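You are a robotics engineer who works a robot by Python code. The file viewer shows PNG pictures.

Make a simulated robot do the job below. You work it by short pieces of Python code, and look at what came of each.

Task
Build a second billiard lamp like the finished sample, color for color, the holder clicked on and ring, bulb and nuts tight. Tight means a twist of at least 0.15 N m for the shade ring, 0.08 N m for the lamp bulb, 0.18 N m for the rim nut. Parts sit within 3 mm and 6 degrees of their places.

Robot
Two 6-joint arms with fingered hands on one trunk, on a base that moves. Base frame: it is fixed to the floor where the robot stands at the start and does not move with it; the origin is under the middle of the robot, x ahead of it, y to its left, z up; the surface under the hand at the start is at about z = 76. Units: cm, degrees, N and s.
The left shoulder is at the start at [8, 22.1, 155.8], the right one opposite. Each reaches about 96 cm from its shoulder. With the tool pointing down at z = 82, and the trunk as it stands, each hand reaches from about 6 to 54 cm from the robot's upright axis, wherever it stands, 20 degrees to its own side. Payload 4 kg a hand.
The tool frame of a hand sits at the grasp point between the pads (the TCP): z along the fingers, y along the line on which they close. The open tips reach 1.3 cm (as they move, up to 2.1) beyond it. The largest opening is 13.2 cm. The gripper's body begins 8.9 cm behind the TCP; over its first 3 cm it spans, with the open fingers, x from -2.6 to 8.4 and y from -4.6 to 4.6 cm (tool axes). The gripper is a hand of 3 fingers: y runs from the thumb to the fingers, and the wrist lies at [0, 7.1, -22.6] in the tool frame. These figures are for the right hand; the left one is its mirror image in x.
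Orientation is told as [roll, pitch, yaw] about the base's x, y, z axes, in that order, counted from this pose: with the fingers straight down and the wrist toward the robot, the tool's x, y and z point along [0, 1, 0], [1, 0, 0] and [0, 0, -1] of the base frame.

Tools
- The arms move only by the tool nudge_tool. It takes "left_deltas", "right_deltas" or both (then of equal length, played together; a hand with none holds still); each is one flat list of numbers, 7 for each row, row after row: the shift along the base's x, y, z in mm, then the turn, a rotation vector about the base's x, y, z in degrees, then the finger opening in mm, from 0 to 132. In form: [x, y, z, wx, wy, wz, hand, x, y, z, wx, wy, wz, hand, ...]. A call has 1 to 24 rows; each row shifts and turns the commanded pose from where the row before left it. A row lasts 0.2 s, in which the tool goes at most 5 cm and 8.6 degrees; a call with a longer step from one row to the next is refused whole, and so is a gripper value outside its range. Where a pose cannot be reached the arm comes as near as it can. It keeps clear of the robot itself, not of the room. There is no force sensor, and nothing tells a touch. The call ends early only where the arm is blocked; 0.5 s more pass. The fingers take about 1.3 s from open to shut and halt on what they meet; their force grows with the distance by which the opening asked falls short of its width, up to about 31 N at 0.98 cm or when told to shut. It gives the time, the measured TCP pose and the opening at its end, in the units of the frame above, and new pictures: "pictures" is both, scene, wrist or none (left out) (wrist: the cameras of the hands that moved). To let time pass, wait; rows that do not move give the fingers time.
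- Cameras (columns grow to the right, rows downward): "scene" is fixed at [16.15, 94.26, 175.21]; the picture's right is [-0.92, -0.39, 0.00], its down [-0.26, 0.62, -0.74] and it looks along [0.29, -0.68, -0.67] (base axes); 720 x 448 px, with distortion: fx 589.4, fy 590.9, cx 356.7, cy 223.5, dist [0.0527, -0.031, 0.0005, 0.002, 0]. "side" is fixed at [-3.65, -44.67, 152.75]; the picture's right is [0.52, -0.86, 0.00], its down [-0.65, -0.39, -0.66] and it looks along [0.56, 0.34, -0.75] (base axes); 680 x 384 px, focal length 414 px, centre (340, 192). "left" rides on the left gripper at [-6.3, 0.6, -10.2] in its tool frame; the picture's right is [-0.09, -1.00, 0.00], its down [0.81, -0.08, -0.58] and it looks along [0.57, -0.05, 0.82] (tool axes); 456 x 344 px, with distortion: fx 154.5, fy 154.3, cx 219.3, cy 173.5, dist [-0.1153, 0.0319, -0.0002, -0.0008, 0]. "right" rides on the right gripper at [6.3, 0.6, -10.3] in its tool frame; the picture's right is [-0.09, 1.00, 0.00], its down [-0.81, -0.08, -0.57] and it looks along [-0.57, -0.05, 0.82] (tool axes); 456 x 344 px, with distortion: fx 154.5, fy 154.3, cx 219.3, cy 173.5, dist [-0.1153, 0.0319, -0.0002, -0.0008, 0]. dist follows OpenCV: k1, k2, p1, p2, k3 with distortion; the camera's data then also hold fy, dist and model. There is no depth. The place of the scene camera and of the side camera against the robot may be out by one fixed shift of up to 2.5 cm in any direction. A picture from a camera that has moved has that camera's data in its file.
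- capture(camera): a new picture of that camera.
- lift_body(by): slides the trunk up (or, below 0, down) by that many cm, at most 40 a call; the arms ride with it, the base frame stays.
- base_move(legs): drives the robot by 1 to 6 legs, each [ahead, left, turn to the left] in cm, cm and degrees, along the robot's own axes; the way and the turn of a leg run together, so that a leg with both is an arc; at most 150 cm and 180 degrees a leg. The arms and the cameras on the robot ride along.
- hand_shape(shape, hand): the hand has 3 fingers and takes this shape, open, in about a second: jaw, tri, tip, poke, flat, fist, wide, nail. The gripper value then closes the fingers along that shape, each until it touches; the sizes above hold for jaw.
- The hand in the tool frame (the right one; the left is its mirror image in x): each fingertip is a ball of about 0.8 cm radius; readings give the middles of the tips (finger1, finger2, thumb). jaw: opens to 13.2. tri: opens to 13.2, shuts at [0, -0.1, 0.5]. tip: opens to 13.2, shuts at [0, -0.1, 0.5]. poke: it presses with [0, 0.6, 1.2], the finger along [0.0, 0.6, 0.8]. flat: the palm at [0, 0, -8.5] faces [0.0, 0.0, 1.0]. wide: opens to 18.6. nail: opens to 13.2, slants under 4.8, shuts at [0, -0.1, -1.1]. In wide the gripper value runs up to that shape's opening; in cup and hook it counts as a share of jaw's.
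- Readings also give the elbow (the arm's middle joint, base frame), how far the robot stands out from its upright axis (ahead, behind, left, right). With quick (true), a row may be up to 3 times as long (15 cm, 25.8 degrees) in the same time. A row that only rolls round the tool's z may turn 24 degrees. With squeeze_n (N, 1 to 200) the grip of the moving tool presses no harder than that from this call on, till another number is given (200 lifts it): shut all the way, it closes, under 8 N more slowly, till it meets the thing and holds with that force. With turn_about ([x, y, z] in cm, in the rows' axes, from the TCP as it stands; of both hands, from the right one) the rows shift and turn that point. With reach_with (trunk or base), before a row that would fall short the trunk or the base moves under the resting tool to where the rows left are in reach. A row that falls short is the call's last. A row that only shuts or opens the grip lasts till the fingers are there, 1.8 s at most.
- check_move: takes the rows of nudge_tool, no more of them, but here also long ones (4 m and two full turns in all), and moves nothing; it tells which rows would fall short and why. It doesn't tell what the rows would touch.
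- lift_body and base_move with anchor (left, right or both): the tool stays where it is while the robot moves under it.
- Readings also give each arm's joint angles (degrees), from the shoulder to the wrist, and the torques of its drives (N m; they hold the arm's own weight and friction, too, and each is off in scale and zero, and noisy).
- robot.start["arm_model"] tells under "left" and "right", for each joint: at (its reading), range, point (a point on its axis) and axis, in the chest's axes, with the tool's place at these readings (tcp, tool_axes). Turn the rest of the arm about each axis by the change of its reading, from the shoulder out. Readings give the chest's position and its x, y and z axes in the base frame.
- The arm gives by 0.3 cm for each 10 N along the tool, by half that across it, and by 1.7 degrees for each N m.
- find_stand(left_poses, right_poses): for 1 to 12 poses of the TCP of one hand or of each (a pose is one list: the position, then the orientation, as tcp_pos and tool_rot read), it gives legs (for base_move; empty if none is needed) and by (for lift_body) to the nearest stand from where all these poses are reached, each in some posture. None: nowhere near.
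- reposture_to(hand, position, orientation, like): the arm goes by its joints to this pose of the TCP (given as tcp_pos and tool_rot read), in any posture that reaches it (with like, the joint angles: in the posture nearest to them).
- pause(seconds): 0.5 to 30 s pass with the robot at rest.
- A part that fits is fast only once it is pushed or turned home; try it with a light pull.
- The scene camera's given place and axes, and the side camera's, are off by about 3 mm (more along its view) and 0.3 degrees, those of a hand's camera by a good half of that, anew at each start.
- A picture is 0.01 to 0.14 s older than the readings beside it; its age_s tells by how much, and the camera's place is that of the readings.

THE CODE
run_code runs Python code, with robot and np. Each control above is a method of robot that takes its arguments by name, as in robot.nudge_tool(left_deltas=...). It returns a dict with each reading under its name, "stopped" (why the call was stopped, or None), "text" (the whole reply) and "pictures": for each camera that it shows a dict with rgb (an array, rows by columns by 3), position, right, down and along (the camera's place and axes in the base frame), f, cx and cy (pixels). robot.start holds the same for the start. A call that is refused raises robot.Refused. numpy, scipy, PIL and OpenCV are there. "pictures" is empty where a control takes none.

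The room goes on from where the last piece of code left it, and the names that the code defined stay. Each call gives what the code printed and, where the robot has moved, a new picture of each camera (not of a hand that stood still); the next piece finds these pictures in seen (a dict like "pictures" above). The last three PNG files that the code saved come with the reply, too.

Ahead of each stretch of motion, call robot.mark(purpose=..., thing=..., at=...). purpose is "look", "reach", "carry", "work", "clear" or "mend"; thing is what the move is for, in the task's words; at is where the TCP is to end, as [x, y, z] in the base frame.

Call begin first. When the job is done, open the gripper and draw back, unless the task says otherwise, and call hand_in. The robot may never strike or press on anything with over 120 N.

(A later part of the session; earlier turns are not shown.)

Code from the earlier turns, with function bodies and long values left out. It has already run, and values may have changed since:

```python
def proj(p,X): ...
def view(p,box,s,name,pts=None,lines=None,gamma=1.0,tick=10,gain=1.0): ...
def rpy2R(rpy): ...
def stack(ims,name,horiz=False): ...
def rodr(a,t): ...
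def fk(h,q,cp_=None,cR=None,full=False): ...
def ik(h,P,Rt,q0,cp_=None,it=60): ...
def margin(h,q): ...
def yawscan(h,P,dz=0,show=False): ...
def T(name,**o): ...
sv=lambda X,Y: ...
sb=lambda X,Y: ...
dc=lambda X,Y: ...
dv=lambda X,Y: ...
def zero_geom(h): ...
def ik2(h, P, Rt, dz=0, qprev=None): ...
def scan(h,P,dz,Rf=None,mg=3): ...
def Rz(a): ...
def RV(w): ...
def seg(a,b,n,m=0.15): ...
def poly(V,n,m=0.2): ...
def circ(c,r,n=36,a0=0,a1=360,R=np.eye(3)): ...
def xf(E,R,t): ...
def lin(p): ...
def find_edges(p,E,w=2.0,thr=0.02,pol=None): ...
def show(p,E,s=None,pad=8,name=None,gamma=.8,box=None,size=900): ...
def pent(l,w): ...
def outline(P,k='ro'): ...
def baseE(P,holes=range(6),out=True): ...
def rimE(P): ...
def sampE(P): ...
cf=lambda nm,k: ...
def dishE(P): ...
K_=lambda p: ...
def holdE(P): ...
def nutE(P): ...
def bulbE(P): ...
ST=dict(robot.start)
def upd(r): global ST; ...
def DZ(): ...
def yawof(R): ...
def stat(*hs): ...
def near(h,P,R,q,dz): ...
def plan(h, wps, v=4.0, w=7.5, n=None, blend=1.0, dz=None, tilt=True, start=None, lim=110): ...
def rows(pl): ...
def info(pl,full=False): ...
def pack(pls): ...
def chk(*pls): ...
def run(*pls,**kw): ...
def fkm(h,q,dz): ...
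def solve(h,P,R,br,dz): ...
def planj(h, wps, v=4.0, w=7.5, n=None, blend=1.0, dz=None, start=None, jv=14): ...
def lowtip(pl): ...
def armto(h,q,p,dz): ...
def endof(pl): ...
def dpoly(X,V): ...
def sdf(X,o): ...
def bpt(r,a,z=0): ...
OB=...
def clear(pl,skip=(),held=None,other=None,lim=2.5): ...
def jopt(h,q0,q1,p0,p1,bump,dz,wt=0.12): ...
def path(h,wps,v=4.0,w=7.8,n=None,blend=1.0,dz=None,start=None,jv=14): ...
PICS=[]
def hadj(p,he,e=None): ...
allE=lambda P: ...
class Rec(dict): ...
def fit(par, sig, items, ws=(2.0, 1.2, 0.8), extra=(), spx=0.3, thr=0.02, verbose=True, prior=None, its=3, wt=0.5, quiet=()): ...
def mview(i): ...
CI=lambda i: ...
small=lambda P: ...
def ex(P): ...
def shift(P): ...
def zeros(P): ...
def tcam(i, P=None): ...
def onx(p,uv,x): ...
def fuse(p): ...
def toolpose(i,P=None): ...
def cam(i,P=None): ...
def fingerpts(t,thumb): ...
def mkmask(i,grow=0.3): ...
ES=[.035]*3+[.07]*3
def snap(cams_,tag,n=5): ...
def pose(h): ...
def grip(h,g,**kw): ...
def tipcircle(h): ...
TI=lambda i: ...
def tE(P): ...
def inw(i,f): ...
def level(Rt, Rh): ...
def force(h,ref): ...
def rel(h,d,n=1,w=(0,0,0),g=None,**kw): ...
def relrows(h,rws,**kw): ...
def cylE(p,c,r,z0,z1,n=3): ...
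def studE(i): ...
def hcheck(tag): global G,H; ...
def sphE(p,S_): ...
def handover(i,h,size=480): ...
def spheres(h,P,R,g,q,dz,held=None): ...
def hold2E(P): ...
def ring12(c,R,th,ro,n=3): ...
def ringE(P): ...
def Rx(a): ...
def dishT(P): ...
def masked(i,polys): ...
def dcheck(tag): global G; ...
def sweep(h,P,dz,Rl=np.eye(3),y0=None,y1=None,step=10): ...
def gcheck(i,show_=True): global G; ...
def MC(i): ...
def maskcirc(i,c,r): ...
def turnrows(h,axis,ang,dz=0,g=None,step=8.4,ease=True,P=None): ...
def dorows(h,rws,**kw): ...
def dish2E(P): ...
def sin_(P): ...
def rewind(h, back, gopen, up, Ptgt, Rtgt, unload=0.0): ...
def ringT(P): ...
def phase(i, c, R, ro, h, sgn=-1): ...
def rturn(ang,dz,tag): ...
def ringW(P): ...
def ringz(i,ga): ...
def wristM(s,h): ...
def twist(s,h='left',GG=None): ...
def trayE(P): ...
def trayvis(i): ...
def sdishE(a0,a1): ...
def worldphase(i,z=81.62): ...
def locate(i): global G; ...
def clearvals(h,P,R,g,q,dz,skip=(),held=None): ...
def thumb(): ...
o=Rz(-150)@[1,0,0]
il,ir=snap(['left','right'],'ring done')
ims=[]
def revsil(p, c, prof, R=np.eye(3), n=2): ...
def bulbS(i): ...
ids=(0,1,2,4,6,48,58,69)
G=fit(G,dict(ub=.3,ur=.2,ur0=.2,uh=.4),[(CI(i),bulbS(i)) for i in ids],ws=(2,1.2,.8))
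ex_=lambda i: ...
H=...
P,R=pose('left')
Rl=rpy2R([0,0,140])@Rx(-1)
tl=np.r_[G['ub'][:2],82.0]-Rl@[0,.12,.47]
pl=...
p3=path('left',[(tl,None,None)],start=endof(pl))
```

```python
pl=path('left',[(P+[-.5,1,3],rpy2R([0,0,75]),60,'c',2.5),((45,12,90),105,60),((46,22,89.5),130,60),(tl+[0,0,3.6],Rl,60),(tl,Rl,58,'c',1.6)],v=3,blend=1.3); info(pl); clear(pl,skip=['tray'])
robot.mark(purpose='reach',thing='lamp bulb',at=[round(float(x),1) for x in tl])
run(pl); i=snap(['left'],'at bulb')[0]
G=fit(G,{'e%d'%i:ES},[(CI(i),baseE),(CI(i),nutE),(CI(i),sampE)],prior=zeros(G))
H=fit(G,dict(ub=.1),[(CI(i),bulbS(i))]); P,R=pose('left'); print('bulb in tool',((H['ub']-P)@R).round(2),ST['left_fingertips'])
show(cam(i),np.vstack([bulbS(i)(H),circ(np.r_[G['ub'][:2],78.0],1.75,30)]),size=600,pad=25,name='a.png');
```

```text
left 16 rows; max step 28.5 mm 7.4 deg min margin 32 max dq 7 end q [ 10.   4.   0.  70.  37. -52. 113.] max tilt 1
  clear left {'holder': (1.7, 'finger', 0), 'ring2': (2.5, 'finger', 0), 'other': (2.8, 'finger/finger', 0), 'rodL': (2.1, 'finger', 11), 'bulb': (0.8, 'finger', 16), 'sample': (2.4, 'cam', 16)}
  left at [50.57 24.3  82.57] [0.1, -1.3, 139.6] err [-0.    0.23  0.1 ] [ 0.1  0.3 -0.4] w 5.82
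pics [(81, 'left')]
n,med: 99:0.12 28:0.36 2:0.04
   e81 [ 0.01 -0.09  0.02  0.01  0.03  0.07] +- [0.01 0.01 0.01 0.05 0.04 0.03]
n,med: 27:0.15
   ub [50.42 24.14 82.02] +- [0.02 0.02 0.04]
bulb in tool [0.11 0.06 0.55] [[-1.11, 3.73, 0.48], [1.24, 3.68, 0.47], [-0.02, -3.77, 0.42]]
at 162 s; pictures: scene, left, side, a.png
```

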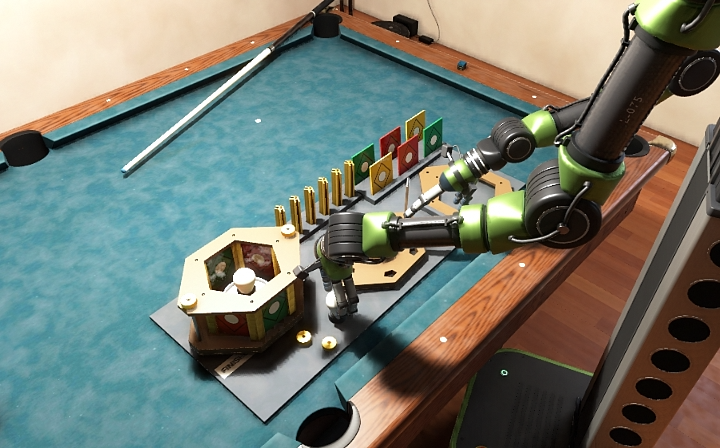

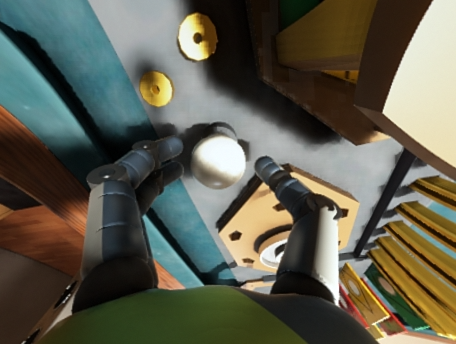

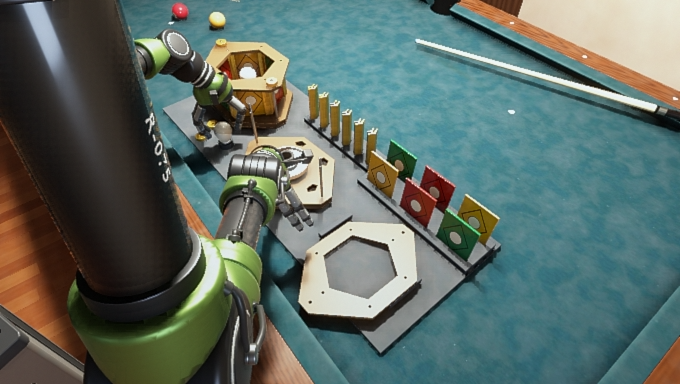

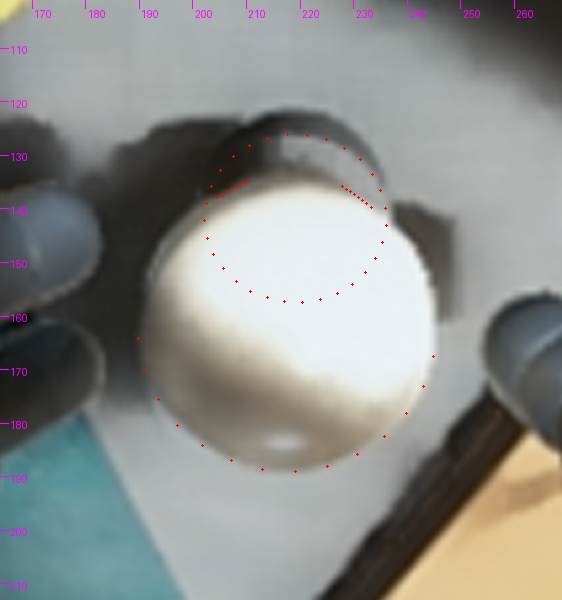

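```python
relrows('left',[[-.5,-.9,-1.8,0,0,0,50],[0,0,0,0,0,0,0]],squeeze_n=6); print(ST['left_width'],ST['left_fingertips'],tipcircle('left'))
i=snap(['left'],'bulb gripped')[0]; G=fit(G,{'e%d'%i:ES},[(CI(i),baseE),(CI(i),nutE)],prior=zeros(G),verbose=False); P,R=pose('left'); print(P, 'base in tool',((np.r_[G['ub'][:2],76.8]-P)@R).round(2))
ubt=(np.r_[G['ub'][:2],76.8]-P)@R
OB['bulb']=('c',G['ub'],78.0,1.75)
held=[[0,0,.5,2.25],[0,0,3,1.7],[0,0,4.6,1.3]]
tl=np.r_[G['bc'][:2],83.9]-R@ubt
pl=path('left',[(P+[0,0,2],None,None,'c',.8),(P+[-1,-.5,5.5],None,None,'c',2),((45.5,17,90.5),None,None),((46.5,9,91.5),None,None),(tl+[-.5,.5,1.2],None,None),(tl,None,None,'c',1)],v=3,blend=1.2); info(pl); clear(pl,held=held,skip=['tray','bulb'])
```

```text
3.75 [[-1.2, 2.72, 0.5], [1.23, 2.73, 0.5], [-0.01, -2.64, 0.38]] (array([0.03, 0.18]), 2.02)
pics [(82, 'left')]
[50.42573086 24.03735287 82.31452795] base in tool [-0.13 -0.09  5.51]
left 16 rows; max step 28.2 mm 0.0 deg min margin 18 max dq 5 end q [-21.   3.   0.  83.  16. -50. 154.] max tilt 1
  clear left {'sample': (2.3, 'cam', 0), 'rodL': (2.1, 'finger', 7), 'other': (4.5, 'held/finger', 16), 'holder': (0.3, 'held', 16), 'dish': (2.2, 'held', 16), 'ring2': (1.9, 'held', 16)}
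at 164 s; pictures: scene, left, side
```

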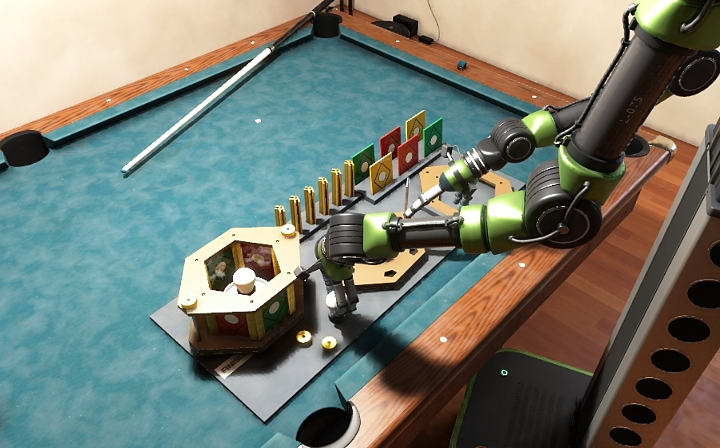

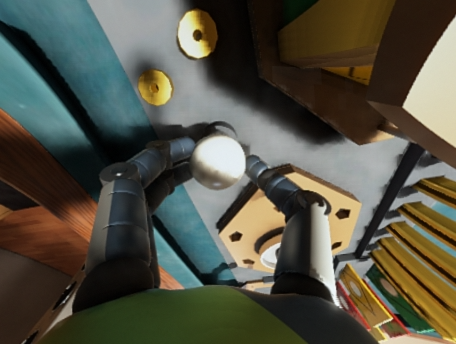

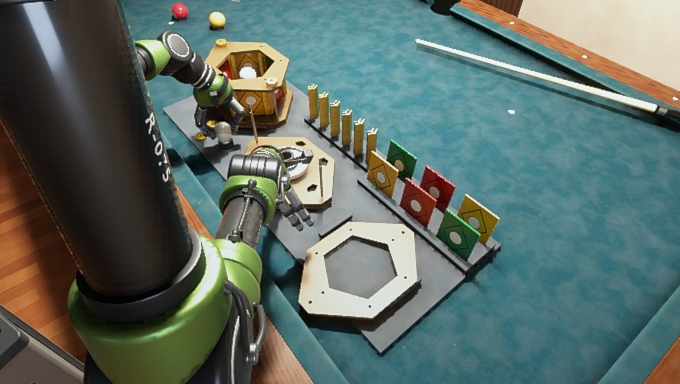

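```python
robot.mark(purpose='carry',thing='lamp bulb',at=[50.3,3.8,87.6])
run(pl); il,ir,js,jd=snap(['left','right','scene','side'],'bulb over holder'); locate(il); locate(ir)
P,R=pose('left'); G.update(vb=P+R@[0.03,.18,.25],vt=np.zeros(2),ubr=1.28)
def bulbW(i):
    def f(P):
        p=cam(i); c=P['vb']; Rb=RV(np.r_[P['vt'],0]); E=revsil(p,c,[(P['ur0'],-3.4),(P['ur'],-.4)],R=Rb,n=8); E2=revsil(p,c,[(P['ubr'],-5.2),(P['ubr'],-3.6)],R=Rb,n=5)
        Sx=np.array([P['ur'],P['ur'],P['uh']]); v=(p['position']-c)/Sx; d=np.linalg.norm(v); v=v/d; a=np.cross(v,[0,0,1.]); a/=np.linalg.norm(a); b=np.cross(a,v)
        t=np.linspace(.1,np.pi-.1,14); pts=(v/d+np.sqrt(1-1/d**2)*(np.outer(np.cos(t),a)+np.outer(np.sin(t),b)))*Sx+c; tg=(np.outer(-np.sin(t),a)+np.outer(np.cos(t),b))*Sx
        a0=np.degrees(np.arctan2(*(p['position']-G['bc'])[1::-1]))
        return np.vstack([E,np.c_[pts,tg/np.linalg.norm(tg,axis=1)[:,None]],E2,circ(c+Rb@[0,0,-5.29],P['ubr'],9,a0-70,a0+70,R=Rb)])
    return f
stack([show(cam(i),np.vstack([bulbW(i)(G),hold2E(G)]),size=450,pad=10) for i in (il,ir,js,jd)],'a.png',True)
```

```text
left at [50.28  3.83 89.43] [0.1, -1.3, 139.6] err [0.04 0.08 0.02] [-0.   0.  -0.1] w 3.7
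pics [(83, 'left'), (84, 'right'), (85, 'scene'), (86, 'side')]
at 168 s; pictures: scene, left, side, a.png
```

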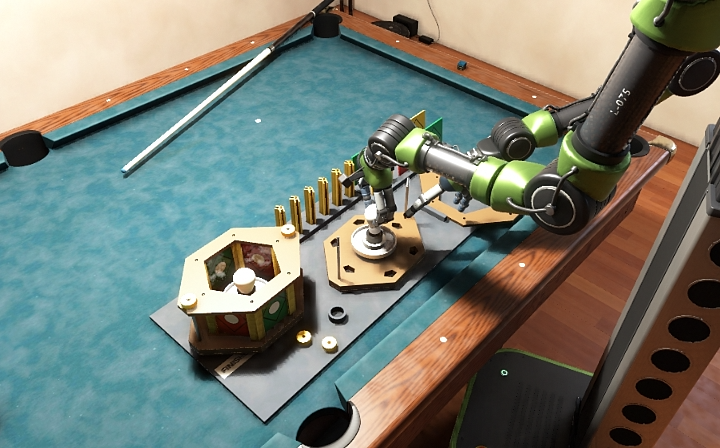

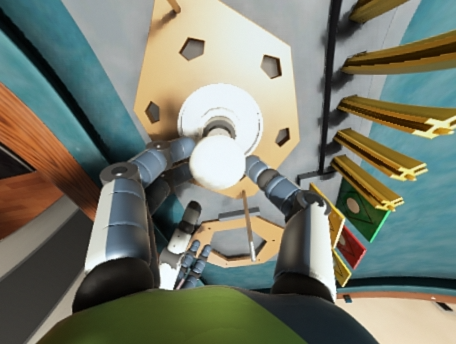

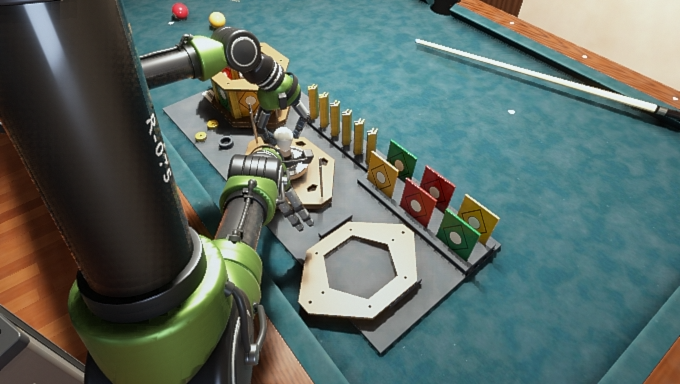

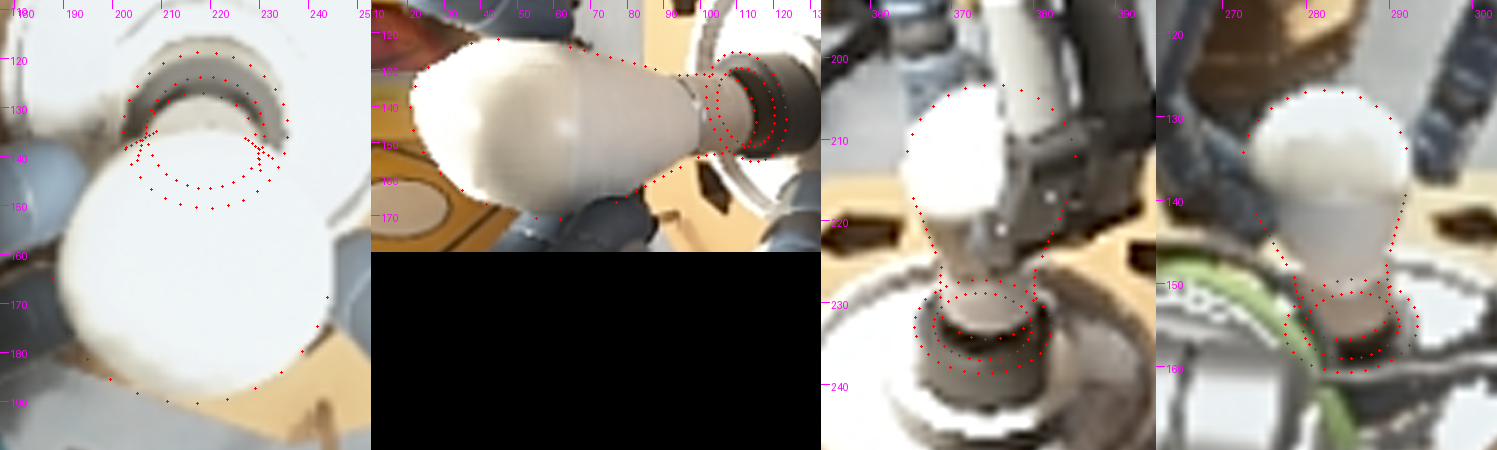

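```python
G['ubl']=5.25
def bulbW(i):
    def f(P):
        p=cam(i); c=P['vb']; Rb=RV(np.r_[P['vt'],0]); E=revsil(p,c,[(P['ur0'],-3.4),(P['ur'],-.4)],R=Rb,n=8); E2=revsil(p,c,[(P['ubr'],-5.2),(P['ubr'],-3.6)],R=Rb,n=5)
        Sx=np.array([P['ur'],P['ur'],P['uh']]); v=(p['position']-c)/Sx; d=np.linalg.norm(v); v=v/d; a=np.cross(v,[0,0,1.]); a/=np.linalg.norm(a); b=np.cross(a,v)
        t=np.linspace(.1,np.pi-.1,14); pts=(v/d+np.sqrt(1-1/d**2)*(np.outer(np.cos(t),a)+np.outer(np.sin(t),b)))*Sx+c; tg=(np.outer(-np.sin(t),a)+np.outer(np.cos(t),b))*Sx
        a0=np.degrees(np.arctan2(*(p['position']-G['bc'])[1::-1])); dome=np.c_[pts,tg/np.linalg.norm(tg,axis=1)[:,None]]; bot=circ(c+Rb@[0,0,-P['ubl']],P['ubr'],15,a0-75,a0+75,R=Rb)
        return np.vstack([dome,bot]) if PICS[i]['cam']=='left' else np.vstack([E,dome,E2,bot])
    return f
G=fit(G,dict(vb=.2,vt=2,ubr=.1,ubl=.2),[(CI(i),bulbW(i)) for i in (il,ir,js,jd)],ws=(1.5,1,.8))
Rb=RV(np.r_[G['vt'],0]); bb=G['vb']+Rb@[0,0,-G['ubl']]; print('base',bb.round(2),G['bc'].round(2))
H=fit({**G,'hx':G['bc'].copy()},dict(hx=.2),[(CI(i),lambda P:np.vstack([circ(np.r_[P['hx'][:2],P['hz']],P['hro'],30),circ(np.r_[P['hx'][:2],P['hz']],P['hri'],30)])) for i in (79,80,70,71)])
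stack([show(cam(i),np.vstack([bulbW(i)(G),hold2E(G)]),size=450,box=np.r_[proj(cam(i),bb)[0]-k,proj(cam(i),bb)[0]+k]) for i,k in ((il,22),(ir,22),(js,12))],'a.png',True)
```

```text
n,med: 19:0.13 44:0.18 50:0.18 44:0.25
   vb [50.24  3.9  89.24] +- [0.02 0.02 0.02]
   vt [-0.97  0.44] +- [0.3  0.29]
   ubr 1.299 +- [0.01]
   ubl 5.089 +- [0.03]
base [50.2   3.82 84.15] [50.29  3.87 78.99]
n,med: 56:0.27 41:0.20 43:0.20 29:0.25
   hx [50.27  3.86 78.99] +- [0.01 0.01 0.2 ]
at 168 s; pictures: a.png
```

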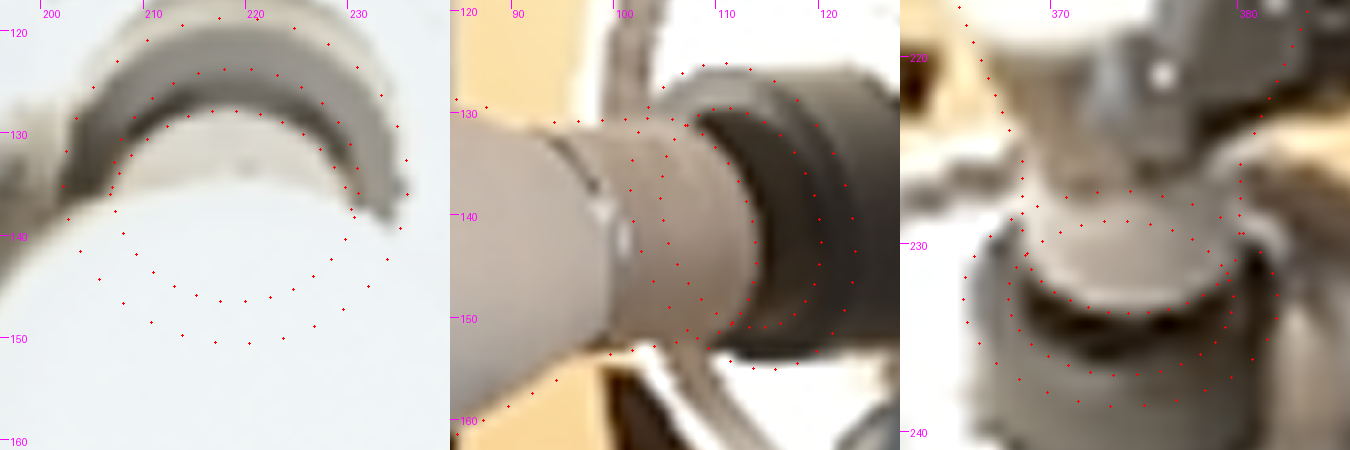

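```python
def bcheck(tag,show_=True):
    global G
    P1,R1=pose('left') if 'LASTB' not in globals() else LASTB
    il,ir,js=snap(['left','right','scene'],tag); locate(il); locate(ir); P,R=pose('left')
    G['vb']=P+R@(R1.T@(G['vb']-P1)); G['vt']=np.degrees(np.array([-1,1])*(R@R1.T@RV(np.r_[G['vt'],0]))[[1,0],2])
    def part(i):
        def f(Q):
            E=bulbW(i)(Q); return E[bulbW(i)(G)[:,2]>83.25]
        return f
    G=fit(G,dict(vb=.1,vt=1.5),[(CI(i),part(i)) for i in (il,ir,js)],ws=(1.5,1,.8))
    Rb=RV(np.r_[G['vt'],0]); bb=G['vb']+Rb@[0,0,-G['ubl']]; print('base',bb.round(2),'head',G['vb'].round(2),'tcp',P.round(2),'head in tool',((G['vb']-P)@R).round(2)); globals()['LASTB']=(P,R)
    if show_: stack([show(cam(i),np.vstack([part(i)(G),hold2E(G)]),size=450,pad=6) for i in (il,ir,js)],'a.png',True)
    return bb,il,ir
LASTB=pose('left'); REF=dict(ST)
relrows('left',[[.7,.4,-3,0,0,0,0],[0,0,-3,0,0,0,0],[0,0,-1.2,0,0,0,0]]); bb,il,ir=bcheck('bulb at bore')
```

```text
pics [(87, 'left'), (88, 'right'), (89, 'scene')]
n,med: 23:0.14 48:0.31 50:0.26
   vb [50.39  3.97 88.56] +- [0.02 0.02 0.01]
   vt [-1.72  1.13] +- [0.27 0.27]
base [50.29  3.81 83.47] head [50.39  3.97 88.56] tcp [50.45  3.82 88.81] head in tool [-0.07  0.14  0.26]
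at 169 s; pictures: scene, left, side, a.png
```

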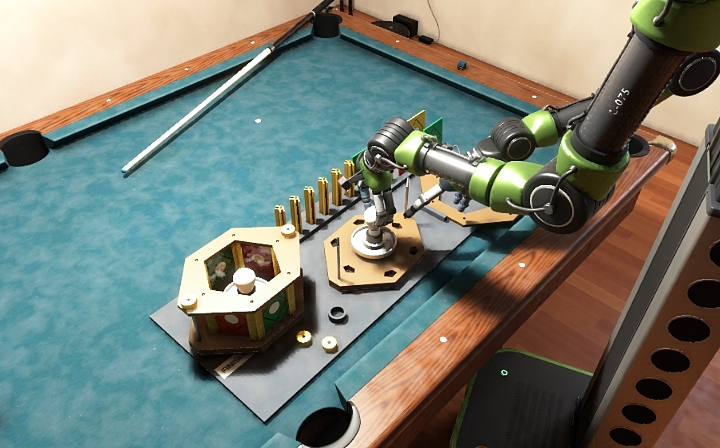

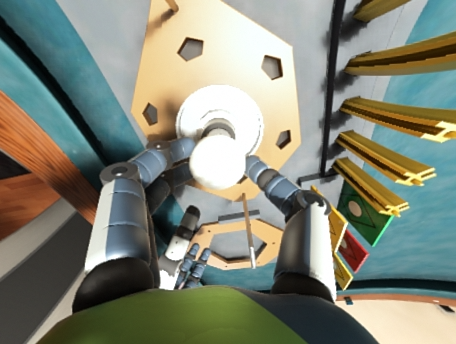

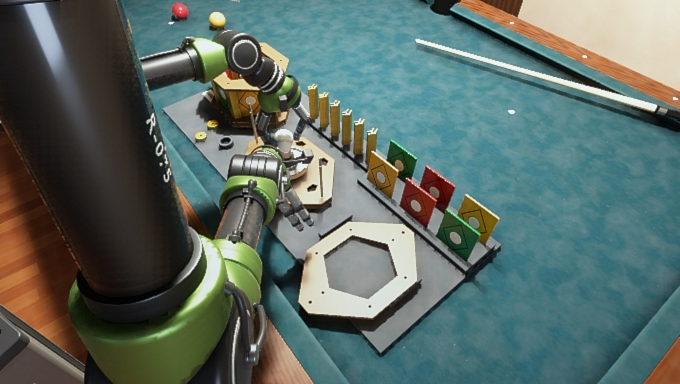

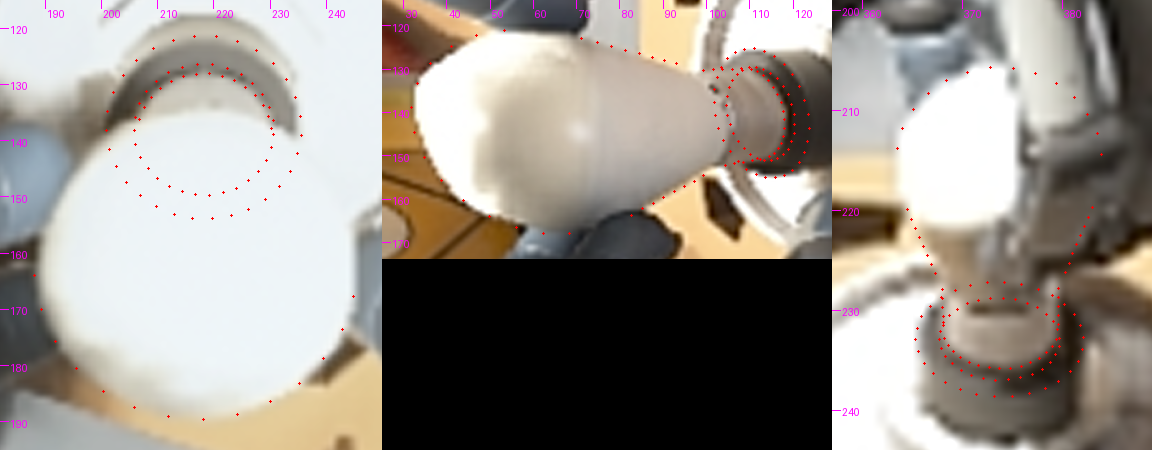

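```python
P0_=pose('left')[0]
relrows('left',[[-.1,.2,-2,0,0,0,0],[0,0,-2,0,0,0,0],[0,0,-2,0,0,0,0]]); zc=-.6
print('cmd %.2f meas %.2f'%(zc,ST['left_tcp_pos'][2]-P0_[2]),force('left',REF))
bb,il,ir=bcheck('bulb in bore')
```

```text
cmd -0.60 meas -0.60 F [-1.9  1.1  1.8] M [-0.26 -0.21 -0.06] dtq [-0.39  1.3  -0.78 -0.2   0.06 -0.02]
pics [(90, 'left'), (91, 'right'), (92, 'scene')]
n,med: 9:0.18 31:0.19 31:0.21
   vb [50.33  3.96 87.92] +- [0.01 0.02 0.01]
   vt [-1.06  1.19] +- [0.54 0.41]
base [50.22  3.86 82.83] head [50.33  3.96 87.92] tcp [50.37  3.81 88.21] head in tool [-0.09  0.12  0.3 ]
at 170 s; pictures: scene, left, side, a.png
```

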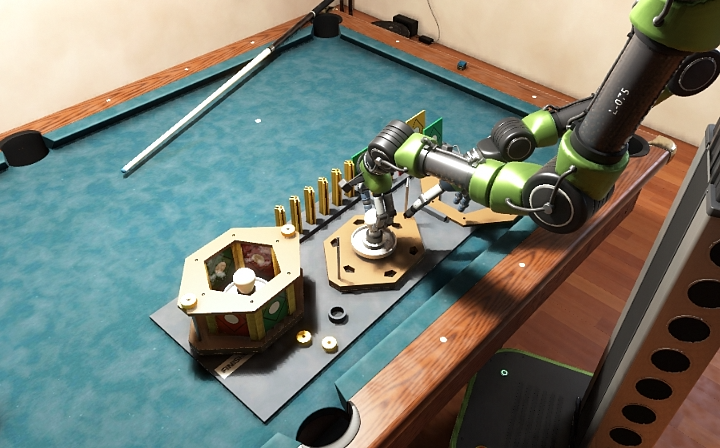

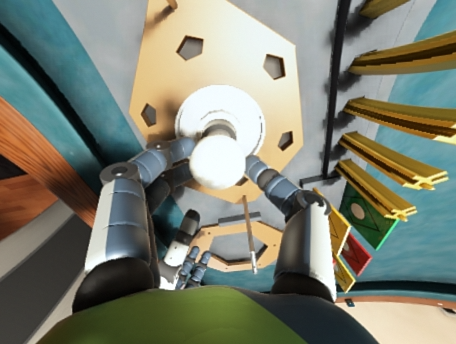

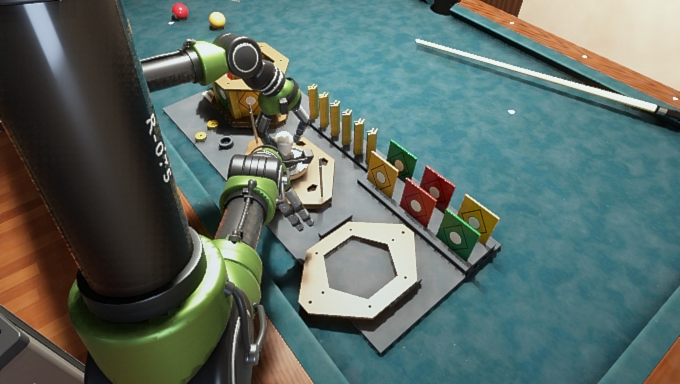

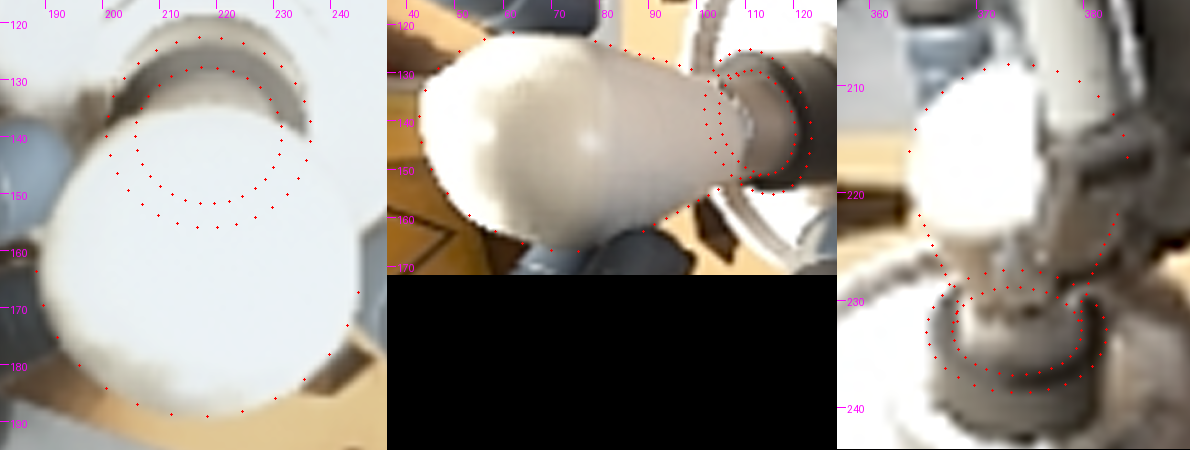

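```python
import inspect
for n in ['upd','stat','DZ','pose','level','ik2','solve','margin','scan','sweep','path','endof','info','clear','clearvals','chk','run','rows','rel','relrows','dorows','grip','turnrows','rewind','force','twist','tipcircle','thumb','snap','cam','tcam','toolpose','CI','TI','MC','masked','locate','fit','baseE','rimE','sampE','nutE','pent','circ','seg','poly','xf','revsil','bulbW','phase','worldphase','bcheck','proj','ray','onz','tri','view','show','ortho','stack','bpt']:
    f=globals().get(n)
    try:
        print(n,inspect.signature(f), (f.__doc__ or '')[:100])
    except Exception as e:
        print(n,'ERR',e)
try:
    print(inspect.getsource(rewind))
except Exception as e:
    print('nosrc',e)
stat()
print(G)
```

```text
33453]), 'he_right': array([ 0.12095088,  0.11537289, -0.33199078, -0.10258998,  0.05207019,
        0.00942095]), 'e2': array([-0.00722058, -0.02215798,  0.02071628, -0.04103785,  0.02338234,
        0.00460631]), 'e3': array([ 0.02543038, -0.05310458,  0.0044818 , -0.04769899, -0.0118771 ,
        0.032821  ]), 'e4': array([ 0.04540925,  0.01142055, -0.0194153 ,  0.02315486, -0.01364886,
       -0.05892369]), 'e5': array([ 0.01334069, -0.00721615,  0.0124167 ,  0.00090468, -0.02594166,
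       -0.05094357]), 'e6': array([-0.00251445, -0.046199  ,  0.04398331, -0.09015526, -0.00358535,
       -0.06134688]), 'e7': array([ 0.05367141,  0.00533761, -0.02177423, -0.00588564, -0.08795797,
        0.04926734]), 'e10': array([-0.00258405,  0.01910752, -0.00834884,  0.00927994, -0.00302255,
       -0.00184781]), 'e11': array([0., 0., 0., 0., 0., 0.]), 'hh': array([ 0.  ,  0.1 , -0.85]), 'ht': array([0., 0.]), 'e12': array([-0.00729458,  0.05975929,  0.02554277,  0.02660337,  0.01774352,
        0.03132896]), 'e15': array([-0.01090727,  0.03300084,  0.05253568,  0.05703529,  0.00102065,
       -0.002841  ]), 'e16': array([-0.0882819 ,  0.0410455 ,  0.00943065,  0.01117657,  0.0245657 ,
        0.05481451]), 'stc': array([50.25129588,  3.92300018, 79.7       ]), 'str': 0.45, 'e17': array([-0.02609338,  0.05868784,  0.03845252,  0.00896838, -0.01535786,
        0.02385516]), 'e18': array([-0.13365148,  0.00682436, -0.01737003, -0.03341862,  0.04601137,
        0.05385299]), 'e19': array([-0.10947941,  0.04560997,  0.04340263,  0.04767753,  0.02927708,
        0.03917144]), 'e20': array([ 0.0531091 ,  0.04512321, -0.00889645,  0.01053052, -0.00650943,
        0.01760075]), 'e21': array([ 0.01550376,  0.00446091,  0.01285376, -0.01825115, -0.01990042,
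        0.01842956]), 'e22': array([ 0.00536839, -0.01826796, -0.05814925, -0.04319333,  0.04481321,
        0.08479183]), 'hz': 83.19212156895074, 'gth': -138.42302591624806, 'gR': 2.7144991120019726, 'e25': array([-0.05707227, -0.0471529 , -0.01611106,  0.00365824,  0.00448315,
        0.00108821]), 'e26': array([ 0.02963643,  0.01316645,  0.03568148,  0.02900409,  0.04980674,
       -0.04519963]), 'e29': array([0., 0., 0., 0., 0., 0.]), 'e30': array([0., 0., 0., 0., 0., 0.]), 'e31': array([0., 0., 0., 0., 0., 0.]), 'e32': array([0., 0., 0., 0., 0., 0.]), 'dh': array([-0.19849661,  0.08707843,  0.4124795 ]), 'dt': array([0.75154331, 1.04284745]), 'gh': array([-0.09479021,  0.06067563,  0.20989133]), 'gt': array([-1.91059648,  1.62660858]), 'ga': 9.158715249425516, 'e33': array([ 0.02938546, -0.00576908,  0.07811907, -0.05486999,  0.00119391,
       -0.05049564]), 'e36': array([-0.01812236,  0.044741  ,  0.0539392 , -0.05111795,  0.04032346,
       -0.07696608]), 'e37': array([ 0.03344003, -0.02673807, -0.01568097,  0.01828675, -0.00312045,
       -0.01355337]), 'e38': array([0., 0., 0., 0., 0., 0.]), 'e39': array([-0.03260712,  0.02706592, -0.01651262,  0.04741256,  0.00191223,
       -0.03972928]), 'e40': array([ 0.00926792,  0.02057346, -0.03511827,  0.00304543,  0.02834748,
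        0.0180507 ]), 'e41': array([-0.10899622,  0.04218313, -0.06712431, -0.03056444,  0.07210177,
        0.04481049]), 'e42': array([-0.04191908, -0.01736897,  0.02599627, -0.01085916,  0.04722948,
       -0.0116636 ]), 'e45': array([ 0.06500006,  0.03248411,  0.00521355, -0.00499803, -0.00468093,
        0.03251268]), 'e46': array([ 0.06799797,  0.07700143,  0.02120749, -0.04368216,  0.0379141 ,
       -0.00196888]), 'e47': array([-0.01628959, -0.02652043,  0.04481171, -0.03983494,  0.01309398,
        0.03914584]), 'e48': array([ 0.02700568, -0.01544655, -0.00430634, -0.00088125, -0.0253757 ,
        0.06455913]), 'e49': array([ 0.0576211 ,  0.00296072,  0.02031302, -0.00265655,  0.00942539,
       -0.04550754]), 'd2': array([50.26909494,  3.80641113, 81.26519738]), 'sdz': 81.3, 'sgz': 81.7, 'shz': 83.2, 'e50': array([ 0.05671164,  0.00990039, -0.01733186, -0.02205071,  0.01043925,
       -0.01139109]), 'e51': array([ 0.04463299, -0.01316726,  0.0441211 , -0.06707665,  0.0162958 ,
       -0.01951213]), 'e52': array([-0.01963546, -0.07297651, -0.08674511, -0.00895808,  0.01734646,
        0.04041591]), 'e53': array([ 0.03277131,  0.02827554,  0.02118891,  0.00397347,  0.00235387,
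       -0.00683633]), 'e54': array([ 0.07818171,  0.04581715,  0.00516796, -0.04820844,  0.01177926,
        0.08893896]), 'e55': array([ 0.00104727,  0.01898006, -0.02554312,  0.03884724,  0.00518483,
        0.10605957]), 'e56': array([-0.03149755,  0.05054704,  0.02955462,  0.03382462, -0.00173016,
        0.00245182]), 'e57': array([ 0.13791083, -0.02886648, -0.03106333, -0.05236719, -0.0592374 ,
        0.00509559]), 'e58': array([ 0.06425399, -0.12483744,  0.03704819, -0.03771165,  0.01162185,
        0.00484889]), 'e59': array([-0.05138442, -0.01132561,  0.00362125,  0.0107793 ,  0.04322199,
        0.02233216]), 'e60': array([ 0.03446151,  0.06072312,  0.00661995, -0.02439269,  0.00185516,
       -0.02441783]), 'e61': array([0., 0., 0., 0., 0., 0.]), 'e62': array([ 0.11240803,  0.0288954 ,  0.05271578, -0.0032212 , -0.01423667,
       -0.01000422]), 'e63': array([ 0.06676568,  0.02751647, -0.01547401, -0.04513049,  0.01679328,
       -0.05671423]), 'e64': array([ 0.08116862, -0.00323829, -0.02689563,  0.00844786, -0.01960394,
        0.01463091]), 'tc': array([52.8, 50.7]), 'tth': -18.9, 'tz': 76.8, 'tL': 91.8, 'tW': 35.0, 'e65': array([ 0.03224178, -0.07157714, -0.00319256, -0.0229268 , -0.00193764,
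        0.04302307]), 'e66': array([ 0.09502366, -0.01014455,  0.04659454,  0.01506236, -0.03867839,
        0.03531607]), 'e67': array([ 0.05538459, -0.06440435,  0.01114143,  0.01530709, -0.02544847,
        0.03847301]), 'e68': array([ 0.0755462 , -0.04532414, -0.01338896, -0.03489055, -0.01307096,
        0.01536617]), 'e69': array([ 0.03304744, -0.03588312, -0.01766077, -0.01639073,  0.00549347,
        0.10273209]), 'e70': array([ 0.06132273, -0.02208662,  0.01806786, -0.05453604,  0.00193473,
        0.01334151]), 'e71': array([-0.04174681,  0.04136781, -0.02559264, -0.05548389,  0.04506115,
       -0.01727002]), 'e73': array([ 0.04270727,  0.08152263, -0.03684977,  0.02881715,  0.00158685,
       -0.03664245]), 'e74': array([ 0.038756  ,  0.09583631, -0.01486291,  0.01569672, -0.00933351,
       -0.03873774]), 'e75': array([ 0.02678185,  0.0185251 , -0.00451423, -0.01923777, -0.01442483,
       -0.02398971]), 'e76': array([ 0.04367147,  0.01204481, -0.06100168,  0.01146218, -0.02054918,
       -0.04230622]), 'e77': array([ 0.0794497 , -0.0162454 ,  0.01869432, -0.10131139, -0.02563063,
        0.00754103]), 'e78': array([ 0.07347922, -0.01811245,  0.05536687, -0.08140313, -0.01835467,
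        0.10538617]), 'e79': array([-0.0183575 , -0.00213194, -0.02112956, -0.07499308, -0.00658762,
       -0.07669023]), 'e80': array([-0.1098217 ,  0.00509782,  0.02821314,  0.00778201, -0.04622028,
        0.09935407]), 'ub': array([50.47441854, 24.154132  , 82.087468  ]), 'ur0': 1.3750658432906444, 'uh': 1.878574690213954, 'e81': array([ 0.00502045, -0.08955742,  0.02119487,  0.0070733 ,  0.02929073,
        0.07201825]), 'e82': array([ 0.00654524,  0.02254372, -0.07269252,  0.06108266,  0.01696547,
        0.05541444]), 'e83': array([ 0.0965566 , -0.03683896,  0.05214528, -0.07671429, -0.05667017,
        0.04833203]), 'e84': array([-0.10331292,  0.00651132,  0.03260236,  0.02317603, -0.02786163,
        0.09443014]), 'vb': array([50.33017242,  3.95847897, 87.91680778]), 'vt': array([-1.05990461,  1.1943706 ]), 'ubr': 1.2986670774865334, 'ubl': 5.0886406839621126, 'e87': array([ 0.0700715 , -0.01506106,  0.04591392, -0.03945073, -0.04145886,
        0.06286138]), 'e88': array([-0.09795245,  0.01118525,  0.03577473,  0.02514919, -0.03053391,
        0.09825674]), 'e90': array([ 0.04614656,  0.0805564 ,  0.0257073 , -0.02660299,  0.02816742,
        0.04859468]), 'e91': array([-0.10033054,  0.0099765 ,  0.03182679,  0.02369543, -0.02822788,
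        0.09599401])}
at 170 s; pictures: none, as the robot has not moved
```

```python
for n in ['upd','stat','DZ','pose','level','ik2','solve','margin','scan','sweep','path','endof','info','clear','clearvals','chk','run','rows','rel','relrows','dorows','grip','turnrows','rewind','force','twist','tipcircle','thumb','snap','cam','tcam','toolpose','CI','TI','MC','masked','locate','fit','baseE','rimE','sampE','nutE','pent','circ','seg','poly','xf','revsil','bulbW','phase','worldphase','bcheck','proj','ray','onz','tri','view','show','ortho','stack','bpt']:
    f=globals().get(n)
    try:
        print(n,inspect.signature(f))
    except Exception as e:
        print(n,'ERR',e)
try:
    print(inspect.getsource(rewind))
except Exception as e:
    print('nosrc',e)
stat()
print(ST.keys())
```

```text
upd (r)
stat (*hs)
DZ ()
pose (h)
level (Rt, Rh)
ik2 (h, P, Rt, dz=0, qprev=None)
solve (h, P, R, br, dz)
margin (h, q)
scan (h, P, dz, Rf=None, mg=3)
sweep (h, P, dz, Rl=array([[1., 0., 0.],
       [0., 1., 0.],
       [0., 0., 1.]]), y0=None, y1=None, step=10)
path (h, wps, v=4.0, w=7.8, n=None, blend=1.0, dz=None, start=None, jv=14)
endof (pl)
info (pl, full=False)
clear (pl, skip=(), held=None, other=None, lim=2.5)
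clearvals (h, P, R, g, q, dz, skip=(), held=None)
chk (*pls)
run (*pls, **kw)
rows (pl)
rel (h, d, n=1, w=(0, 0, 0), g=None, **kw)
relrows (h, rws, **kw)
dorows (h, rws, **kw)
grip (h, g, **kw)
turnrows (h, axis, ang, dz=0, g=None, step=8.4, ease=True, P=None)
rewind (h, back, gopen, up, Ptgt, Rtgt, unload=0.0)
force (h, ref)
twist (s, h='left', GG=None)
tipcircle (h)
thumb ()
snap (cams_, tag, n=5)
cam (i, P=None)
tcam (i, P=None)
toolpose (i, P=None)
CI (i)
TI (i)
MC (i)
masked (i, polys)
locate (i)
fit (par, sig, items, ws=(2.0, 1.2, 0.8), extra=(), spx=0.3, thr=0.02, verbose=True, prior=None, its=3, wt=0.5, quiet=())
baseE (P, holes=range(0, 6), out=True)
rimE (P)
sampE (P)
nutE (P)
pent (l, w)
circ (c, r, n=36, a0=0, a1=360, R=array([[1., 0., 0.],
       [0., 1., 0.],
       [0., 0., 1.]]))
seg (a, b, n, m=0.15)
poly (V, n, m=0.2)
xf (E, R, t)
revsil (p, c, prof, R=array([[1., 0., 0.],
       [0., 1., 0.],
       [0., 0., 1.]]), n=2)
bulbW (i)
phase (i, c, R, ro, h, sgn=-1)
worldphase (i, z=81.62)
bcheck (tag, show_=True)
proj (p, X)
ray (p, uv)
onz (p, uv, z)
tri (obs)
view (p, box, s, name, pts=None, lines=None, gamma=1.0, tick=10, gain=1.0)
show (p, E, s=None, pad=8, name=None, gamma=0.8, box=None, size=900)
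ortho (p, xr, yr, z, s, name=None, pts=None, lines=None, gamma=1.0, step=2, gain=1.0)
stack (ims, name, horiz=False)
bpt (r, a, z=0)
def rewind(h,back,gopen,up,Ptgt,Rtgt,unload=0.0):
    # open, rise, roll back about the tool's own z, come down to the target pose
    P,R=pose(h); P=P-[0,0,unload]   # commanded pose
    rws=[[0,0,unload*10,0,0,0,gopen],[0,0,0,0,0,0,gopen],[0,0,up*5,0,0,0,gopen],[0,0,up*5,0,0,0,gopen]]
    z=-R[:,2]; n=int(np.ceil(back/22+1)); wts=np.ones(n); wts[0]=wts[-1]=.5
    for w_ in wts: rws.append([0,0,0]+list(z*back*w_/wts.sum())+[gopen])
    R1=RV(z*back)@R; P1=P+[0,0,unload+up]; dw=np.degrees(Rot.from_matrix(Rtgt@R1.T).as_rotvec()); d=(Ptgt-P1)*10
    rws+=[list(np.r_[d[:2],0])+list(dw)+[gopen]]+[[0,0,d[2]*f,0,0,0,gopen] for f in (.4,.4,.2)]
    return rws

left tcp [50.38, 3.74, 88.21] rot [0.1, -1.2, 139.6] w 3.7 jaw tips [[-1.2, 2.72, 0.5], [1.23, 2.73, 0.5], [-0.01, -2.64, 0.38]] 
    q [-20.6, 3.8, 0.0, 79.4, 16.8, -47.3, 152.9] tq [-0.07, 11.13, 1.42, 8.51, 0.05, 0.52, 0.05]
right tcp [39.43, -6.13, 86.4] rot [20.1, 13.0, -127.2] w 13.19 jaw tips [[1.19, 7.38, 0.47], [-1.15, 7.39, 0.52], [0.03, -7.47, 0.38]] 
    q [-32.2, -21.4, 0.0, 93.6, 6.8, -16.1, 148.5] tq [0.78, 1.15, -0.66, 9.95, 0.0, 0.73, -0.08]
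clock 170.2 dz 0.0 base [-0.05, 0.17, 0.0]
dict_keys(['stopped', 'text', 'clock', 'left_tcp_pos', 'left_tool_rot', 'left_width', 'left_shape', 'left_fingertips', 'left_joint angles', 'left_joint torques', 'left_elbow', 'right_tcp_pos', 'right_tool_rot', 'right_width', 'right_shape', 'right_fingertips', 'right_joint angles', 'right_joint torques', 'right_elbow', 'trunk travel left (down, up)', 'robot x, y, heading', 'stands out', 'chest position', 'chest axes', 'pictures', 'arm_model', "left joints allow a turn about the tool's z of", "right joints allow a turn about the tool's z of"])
at 170 s; pictures: none, as the robot has not moved
```

```python
bb,il,ir=bcheck('bulb in bore again')
```

```text
pics [(93, 'left'), (94, 'right'), (95, 'scene')]
n,med: 9:0.13 29:0.21 28:0.19
   vb [50.33  3.96 87.91] +- [0.01 0.02 0.01]
   vt [-0.92  1.29] +- [0.58 0.43]
base [50.22  3.88 82.83] head [50.33  3.96 87.91] tcp [50.37  3.81 88.21] head in tool [-0.09  0.12  0.3 ]
at 170 s; pictures: a.png
```

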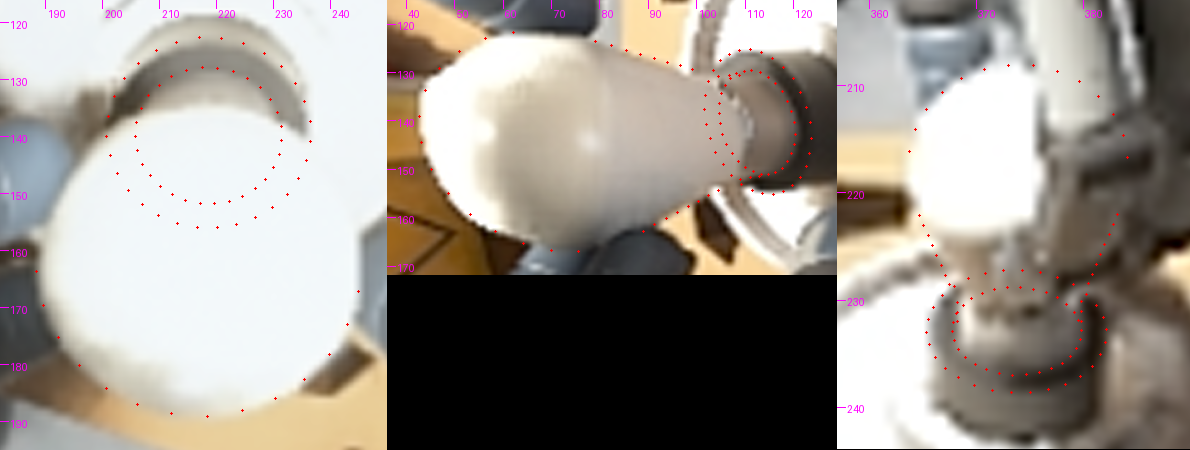

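```python
robot.mark(purpose='carry',thing='lamp bulb into the holder',at=[50.33,3.75,87.6])
rel('left',[-0.04,-0.07,-0.6],3)
print(pose('left')[0], force('left',REF))
bb,il,ir=bcheck('bulb lower',False)
```

```text
[50.34  3.76 87.77] F [-1.7  1.5  7. ] M [-0.05 -0.14  0.12] dtq [-0.34 -1.33 -2.54  0.02 -0.17 -0.06]
pics [(96, 'left'), (97, 'right'), (98, 'scene')]
n,med: 8:0.28 28:0.40 27:0.42
   vb [50.33  3.93 87.62] +- [0.02 0.02 0.02]
   vt [-0.87  0.6 ] +- [0.72 0.58]
base [50.28  3.85 82.53] head [50.33  3.93 87.62] tcp [50.38  3.76 87.83] head in tool [-0.09  0.15  0.21]
at 171 s; pictures: scene, left, side
```

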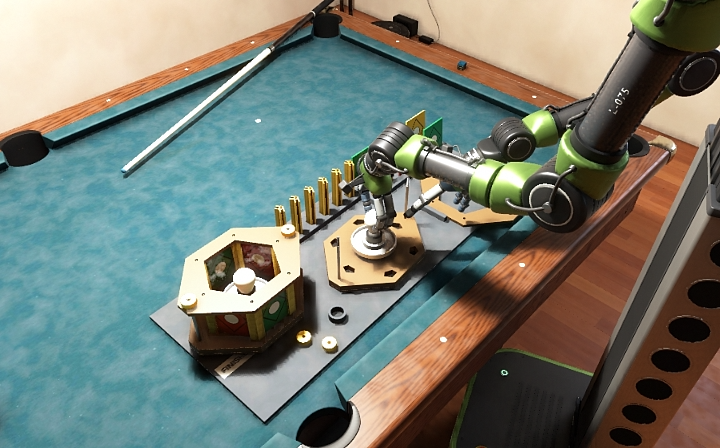

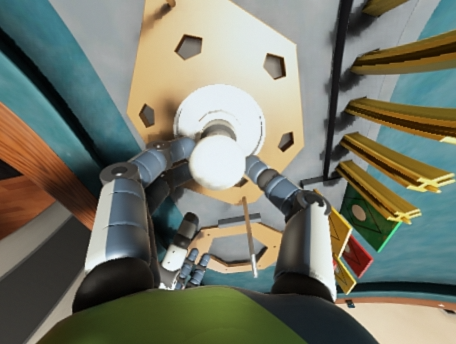

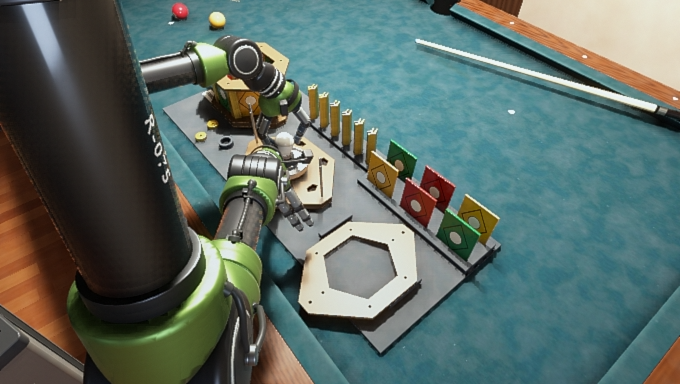

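```python
ax=np.array([50.31,3.89])
P,R=pose('left')
q=sweep('left',P,DZ(),Rl=rpy2R([0,0,-yawof(R)])@R,y0=139.6,y1=-188,step=20); print([round(margin('left',x)) for x in q])
robot.mark(purpose='work',thing='lamp bulb: screw in',at=[50.3,3.9,87.5])
print(worldphase(il))
ok=dorows('left',turnrows('left',ax,-325,dz=-0.15))
print(pose('left')[0],ST['left_tool_rot'], force('left',REF), twist(ST))
bb,il,ir=bcheck('bulb stroke 1',True)
print(worldphase(il))
```

```text
[24, 15, 9, 5, 4, 5, 8, 14, 22, 32, 44, 52, 27, -4, 20, 47, 47]
('hand yaw 139.7 phase in hand 0 world 20', array([0.08, 0.16, 0.22, 0.26, 0.33, 0.37, 0.34, 0.38, 0.36, 0.35, 0.36,
       0.29, 0.2 , 0.2 , 0.08]))
[50.37  3.89 87.47] [0.0, -1.1, 175.0] F [-2.4 -1.2  1. ] M [-0.12  0.01 -0.08] dtq [ 0.8   0.8  -0.06 -0.59  0.15 -0.13] twist(cw+) 0.07 +-0.08  Fx -0.4 Mx 0.16
pics [(99, 'left'), (100, 'right'), (101, 'scene')]
n,med: 8:0.22 23:0.19 31:0.19
   vb [50.27  3.95 87.26] +- [0.02 0.02 0.01]
   vt [-0.46 -0.13] +- [0.85 0.72]
base [50.28  3.91 82.17] head [50.27  3.95 87.26] tcp [50.41  3.88 87.55] head in tool [-0.06  0.15  0.29]
('hand yaw 175.0 phase in hand 6 world 19', array([0.3 , 0.2 , 0.21, 0.17, 0.24, 0.25, 0.37, 0.31, 0.39, 0.27, 0.29,
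       0.33, 0.3 , 0.31, 0.3 ]))
at 180 s; pictures: scene, left, side, a.png
```

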